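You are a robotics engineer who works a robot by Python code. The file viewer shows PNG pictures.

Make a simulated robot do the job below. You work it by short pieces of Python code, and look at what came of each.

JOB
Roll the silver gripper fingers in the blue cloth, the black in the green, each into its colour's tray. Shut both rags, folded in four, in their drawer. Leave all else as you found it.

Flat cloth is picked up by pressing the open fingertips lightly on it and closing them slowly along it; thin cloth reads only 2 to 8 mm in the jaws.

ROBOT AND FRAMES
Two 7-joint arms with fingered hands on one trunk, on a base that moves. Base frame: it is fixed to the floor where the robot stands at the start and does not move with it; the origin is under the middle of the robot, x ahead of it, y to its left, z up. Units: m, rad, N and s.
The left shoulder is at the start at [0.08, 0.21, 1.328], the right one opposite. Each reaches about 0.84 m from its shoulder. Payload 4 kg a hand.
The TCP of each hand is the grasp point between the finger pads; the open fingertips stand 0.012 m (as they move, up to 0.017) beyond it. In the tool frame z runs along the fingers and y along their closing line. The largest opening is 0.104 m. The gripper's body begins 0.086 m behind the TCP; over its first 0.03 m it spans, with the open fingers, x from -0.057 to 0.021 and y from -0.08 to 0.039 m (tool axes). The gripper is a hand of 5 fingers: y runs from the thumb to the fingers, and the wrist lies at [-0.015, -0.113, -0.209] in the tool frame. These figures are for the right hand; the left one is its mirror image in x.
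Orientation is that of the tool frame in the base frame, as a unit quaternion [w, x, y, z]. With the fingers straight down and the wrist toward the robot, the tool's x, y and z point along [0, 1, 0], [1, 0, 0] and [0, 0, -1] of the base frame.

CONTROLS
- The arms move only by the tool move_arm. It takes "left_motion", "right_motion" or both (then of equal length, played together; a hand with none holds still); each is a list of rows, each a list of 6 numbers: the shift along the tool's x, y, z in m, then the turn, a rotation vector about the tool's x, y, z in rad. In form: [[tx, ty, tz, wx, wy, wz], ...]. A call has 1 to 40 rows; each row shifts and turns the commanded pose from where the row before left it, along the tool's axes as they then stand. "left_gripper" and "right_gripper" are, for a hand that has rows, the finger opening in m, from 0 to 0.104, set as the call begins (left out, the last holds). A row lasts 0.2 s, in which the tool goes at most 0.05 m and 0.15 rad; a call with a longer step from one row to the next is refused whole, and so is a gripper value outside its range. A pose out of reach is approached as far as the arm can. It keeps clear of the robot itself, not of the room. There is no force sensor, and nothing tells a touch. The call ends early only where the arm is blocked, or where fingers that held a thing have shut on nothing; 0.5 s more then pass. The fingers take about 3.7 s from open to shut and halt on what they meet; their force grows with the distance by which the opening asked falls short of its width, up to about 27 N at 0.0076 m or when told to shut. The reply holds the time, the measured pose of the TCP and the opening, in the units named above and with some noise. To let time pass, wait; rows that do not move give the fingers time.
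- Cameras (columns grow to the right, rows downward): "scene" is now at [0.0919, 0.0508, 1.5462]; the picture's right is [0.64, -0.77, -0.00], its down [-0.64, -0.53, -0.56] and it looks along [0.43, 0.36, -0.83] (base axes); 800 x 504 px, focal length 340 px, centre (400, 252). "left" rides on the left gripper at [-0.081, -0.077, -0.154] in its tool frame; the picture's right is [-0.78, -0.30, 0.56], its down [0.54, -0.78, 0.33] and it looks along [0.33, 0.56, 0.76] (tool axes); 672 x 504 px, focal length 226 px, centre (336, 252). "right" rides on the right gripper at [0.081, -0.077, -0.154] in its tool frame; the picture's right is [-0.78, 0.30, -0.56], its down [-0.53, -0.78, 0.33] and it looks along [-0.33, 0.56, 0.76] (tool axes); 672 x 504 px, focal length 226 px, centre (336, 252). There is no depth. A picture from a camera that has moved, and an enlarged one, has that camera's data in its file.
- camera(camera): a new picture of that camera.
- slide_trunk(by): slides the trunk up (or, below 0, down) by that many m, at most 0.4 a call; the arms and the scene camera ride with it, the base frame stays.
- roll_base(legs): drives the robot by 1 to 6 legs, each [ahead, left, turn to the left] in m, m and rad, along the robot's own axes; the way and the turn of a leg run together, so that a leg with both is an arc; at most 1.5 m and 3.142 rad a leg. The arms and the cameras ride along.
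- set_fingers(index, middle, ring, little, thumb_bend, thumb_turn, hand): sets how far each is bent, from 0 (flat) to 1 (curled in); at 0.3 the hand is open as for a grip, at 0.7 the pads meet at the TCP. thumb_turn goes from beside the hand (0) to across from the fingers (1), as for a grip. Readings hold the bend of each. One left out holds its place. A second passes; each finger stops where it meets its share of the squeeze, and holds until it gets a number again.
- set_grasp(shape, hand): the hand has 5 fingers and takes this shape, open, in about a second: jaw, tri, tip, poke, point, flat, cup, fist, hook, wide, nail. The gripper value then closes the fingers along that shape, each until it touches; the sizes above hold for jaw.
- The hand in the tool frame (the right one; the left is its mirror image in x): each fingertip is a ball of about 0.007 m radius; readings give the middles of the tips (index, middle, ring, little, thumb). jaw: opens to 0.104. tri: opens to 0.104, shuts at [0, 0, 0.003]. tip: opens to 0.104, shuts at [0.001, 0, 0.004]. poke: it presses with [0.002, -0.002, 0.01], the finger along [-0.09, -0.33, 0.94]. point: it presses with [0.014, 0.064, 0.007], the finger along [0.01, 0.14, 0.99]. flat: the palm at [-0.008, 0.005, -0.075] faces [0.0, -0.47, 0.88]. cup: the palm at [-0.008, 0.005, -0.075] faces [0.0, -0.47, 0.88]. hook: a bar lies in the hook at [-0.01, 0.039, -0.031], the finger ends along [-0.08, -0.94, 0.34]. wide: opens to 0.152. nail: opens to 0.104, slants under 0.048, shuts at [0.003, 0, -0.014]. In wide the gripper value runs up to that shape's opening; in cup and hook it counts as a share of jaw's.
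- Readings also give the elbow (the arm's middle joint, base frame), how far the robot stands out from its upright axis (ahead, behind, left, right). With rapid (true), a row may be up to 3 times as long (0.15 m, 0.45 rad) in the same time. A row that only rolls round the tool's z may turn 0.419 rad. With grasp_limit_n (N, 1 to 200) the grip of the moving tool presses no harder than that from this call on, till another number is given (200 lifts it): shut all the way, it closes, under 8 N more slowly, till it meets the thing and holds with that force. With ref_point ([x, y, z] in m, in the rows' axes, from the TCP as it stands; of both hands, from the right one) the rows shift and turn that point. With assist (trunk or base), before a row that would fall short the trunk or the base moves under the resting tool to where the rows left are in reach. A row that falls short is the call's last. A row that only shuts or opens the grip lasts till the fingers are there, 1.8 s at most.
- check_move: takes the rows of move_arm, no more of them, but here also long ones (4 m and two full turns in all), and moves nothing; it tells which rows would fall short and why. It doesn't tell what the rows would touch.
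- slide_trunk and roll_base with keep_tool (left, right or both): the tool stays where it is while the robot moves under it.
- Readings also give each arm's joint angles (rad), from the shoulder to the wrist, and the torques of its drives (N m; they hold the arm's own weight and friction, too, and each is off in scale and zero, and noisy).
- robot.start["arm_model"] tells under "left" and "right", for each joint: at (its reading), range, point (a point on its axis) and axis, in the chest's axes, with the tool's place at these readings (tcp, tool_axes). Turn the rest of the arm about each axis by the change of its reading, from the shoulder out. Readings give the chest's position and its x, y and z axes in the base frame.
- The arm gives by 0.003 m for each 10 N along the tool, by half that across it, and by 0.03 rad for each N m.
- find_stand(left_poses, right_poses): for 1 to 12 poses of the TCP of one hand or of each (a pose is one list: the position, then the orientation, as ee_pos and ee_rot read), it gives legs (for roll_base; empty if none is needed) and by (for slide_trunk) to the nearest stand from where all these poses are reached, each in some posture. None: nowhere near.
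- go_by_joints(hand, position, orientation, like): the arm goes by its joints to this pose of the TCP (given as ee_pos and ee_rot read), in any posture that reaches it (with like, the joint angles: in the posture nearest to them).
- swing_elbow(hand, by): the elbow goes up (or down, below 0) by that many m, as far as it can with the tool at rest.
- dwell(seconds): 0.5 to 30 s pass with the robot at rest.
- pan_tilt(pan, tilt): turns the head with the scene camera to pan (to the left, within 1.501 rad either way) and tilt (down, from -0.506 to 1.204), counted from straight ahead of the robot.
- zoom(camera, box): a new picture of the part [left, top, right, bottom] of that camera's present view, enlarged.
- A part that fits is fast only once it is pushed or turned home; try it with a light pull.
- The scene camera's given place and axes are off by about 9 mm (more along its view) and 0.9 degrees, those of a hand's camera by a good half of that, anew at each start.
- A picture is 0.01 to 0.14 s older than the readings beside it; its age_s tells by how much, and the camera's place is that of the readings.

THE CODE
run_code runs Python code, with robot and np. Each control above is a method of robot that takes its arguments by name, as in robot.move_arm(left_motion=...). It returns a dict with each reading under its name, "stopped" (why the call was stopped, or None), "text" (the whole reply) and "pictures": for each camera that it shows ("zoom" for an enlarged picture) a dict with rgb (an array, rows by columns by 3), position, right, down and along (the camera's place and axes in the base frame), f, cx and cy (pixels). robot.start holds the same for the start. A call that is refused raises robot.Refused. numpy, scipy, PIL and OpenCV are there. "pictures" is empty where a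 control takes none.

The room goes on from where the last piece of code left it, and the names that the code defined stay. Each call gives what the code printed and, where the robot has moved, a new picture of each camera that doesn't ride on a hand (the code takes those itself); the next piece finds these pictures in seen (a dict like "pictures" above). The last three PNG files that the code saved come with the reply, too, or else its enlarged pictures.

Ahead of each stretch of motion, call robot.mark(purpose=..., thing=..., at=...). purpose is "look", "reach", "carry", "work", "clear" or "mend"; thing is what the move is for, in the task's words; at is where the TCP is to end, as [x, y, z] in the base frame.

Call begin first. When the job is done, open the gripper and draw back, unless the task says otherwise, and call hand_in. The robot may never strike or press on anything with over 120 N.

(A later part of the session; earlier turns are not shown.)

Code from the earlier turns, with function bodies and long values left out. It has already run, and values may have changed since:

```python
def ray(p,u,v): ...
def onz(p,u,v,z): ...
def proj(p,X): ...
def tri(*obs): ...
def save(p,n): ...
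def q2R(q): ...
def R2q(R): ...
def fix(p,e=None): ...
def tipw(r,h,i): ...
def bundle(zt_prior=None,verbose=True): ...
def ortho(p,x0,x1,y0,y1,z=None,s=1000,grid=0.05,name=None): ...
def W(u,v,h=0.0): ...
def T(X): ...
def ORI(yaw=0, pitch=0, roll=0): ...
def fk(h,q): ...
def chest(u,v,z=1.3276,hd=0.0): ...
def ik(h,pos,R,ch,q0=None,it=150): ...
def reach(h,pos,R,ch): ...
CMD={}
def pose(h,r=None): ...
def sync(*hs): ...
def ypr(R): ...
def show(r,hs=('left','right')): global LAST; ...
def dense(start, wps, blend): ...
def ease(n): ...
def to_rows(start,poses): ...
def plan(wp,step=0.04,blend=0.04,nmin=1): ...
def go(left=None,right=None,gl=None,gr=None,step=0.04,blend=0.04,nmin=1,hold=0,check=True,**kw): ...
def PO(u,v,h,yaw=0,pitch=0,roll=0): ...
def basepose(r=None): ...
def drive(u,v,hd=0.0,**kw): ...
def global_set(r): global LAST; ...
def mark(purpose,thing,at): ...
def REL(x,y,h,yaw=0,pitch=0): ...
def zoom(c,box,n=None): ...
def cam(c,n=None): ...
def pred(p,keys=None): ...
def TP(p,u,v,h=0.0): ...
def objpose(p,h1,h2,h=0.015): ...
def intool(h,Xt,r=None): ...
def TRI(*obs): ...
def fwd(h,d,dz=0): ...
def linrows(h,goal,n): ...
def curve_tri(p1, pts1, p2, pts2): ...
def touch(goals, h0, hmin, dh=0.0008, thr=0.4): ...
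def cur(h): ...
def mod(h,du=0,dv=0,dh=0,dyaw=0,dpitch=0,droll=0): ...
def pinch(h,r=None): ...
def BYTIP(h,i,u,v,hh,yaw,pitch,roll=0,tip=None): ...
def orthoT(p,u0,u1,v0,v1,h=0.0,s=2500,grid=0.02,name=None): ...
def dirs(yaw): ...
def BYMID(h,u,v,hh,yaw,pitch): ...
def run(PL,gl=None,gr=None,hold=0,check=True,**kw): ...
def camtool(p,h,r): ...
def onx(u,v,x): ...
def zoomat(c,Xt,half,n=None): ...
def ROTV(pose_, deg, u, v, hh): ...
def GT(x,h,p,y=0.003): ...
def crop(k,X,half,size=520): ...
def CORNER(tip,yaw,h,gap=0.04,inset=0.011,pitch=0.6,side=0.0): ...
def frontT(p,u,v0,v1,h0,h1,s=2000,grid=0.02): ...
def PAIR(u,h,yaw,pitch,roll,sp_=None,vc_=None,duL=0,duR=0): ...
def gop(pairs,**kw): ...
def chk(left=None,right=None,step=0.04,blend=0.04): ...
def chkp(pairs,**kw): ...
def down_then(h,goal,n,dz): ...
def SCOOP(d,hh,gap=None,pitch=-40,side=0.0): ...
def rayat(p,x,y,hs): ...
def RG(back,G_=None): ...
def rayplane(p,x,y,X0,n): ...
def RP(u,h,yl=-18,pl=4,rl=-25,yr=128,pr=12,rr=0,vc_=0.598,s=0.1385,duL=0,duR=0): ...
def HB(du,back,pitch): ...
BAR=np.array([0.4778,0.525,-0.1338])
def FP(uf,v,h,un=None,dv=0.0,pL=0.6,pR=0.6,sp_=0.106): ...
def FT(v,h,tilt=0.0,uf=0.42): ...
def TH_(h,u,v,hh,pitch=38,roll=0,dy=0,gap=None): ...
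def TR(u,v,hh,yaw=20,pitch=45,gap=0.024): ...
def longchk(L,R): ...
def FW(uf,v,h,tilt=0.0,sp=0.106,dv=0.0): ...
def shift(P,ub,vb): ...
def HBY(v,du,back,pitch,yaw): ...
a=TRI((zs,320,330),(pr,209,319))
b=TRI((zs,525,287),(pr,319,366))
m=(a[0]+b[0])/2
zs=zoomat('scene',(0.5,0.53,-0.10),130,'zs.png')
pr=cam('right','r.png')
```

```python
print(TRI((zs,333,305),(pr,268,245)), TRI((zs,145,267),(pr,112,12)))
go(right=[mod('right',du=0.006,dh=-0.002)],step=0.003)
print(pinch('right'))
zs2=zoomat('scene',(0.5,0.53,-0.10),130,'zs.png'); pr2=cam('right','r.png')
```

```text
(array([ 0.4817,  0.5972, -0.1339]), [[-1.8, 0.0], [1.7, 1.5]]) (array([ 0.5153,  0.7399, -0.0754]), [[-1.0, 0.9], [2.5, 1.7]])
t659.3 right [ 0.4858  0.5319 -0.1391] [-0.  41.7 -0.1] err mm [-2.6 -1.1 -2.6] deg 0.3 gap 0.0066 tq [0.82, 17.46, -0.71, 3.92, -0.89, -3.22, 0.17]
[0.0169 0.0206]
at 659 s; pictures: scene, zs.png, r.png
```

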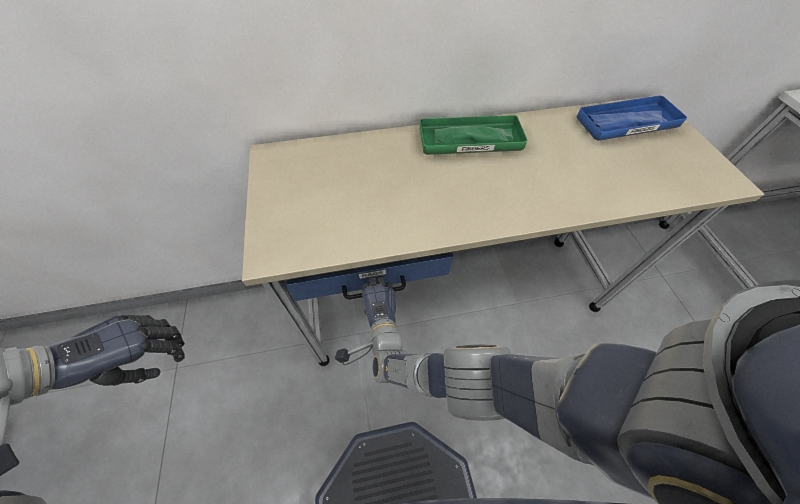

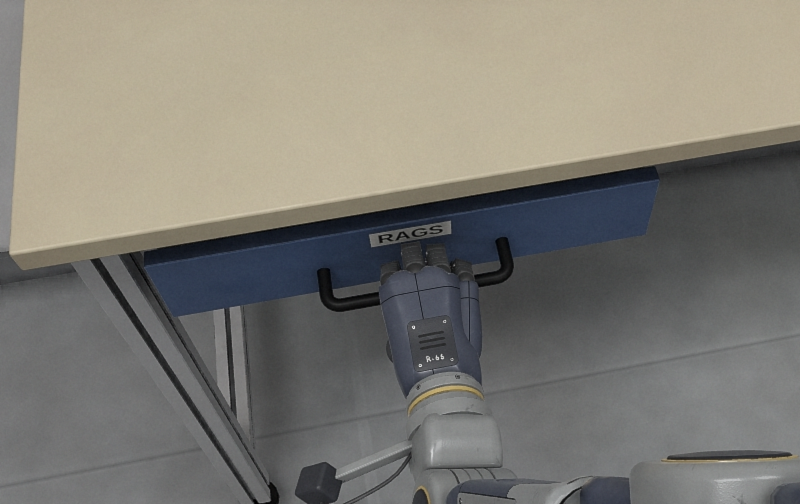

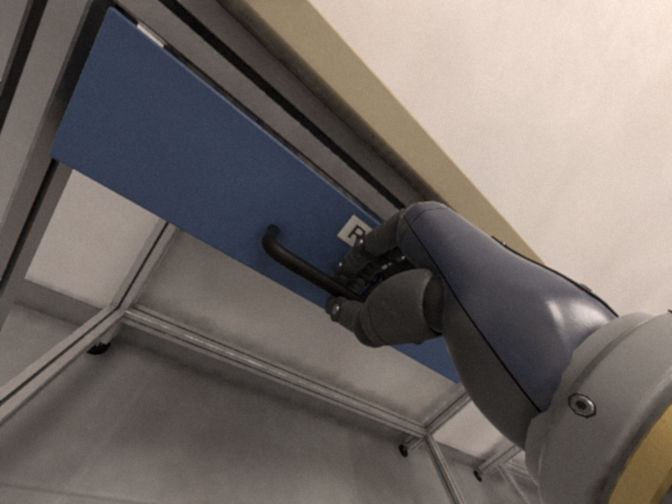

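```python
mark('clear','drawer',W(0.32,0.40,0.04))
R42=ORI(0,42); B=W(0.4835,0.533,-0.1355)
run({'right':[(B,R42)]},gr=0.032,hold=6,grasp_limit_n=200)
print(pinch('right'))
go(right=[(B-R42[:,2]*0.03,R42),(B-R42[:,2]*0.06+W(-0.01,0,0)-W(0,0,0),R42)],step=0.02,blend=0.01)
go(right=[PO(0.37,0.49,-0.02,0,35),PO(0.30,0.40,0.05,0,25)],left=[PO(0.28,0.85,0.12,-50,10)],gr=0.07,gl=0.07,step=0.035,blend=0.03)
zs=zoomat('scene',(0.5,0.53,-0.10),130,'zs.png')
zg=zoomat('scene',(0.87,0.16,0.01),70,'zg.png'); zb=zoomat('scene',(0.87,-0.40,0.01),70,'zb.png')
```

```text
t661.5 right [ 0.4837  0.5334 -0.136 ] [ 0.  41.9  0.2] err mm [ 0.2  0.4 -0.5] deg 0.2 gap 0.0329 tq [-0.57, 9.73, -0.05, 3.13, -0.43, -1.27, -0.1]
[0.0483 0.0481]
t662.9 right [ 0.4336  0.5325 -0.0907] [ 0.  41.7  0. ] err mm [ 0.3 -0.5  0.2] deg 0.3 gap 0.0333 tq [-0.77, 5.76, 0.12, 5.09, -0.84, -0.98, -0.02]
t666.6 left [0.2805 0.8491 0.12  ] [-50.1   9.9  -0.2] err mm [ 0.5 -0.9  0. ] deg 0.2 gap 0.0693 tq [-0.08, 8.13, 3.72, 2.53, 0.56, 0.2, 0.04]
t666.6 right [0.3002 0.3998 0.0492] [-0.1 24.9  0.1] err mm [ 0.2 -0.2 -0.8] deg 0.2 gap 0.0683 tq [-0.86, -1.27, 0.03, 6.46, -0.24, 0.68, -0.08]
at 667 s; pictures: scene, zs.png, zg.png, zb.png
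```

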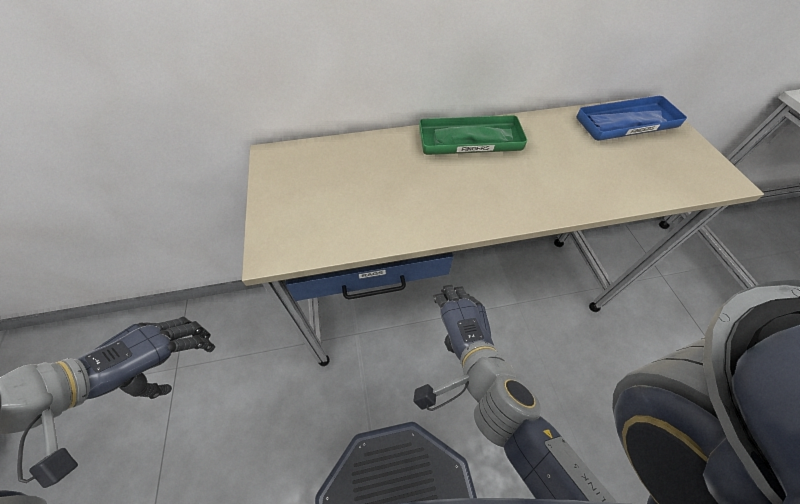

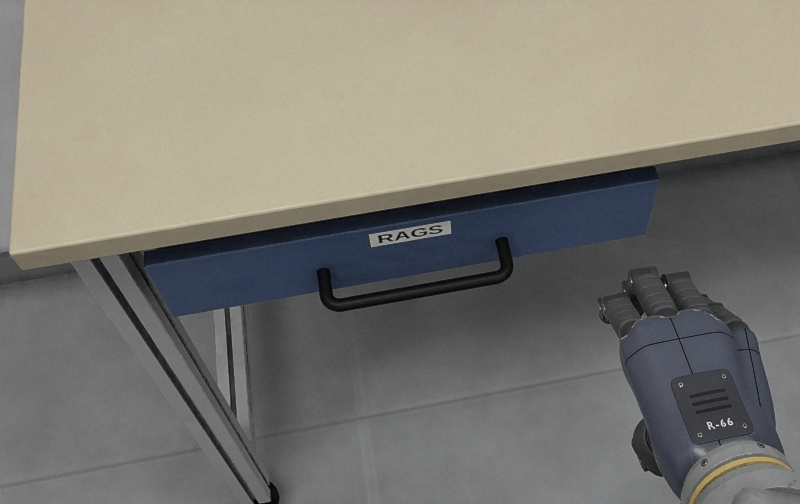

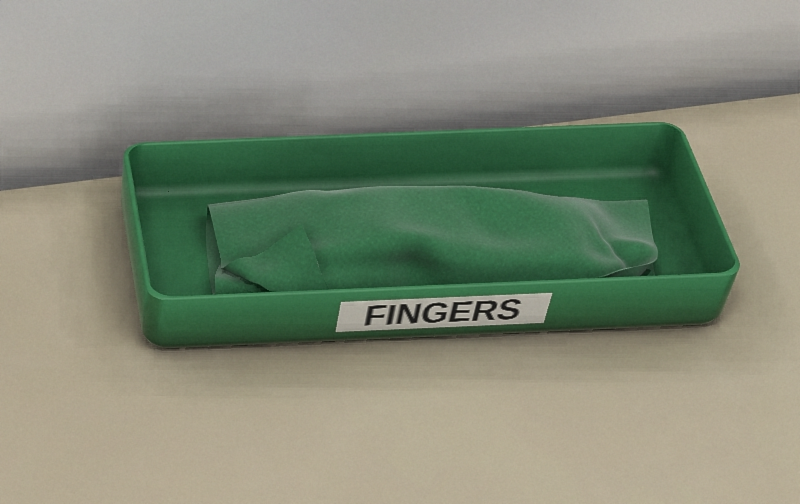

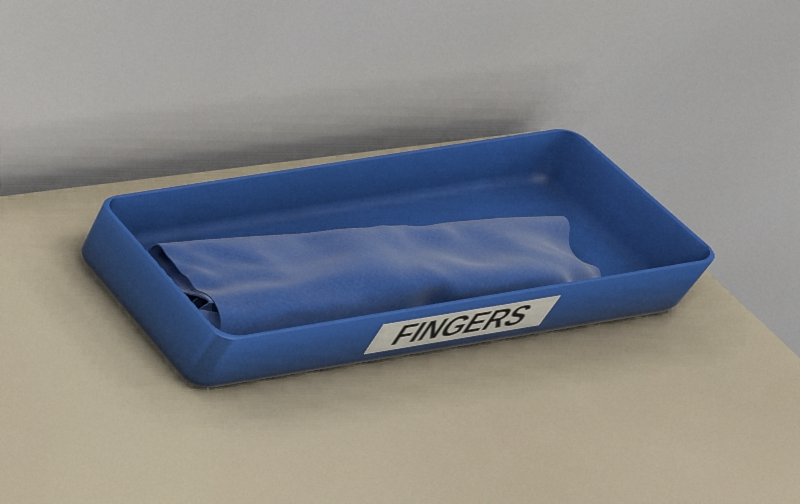

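Request:
hand_in()

```text
Handed in.
```

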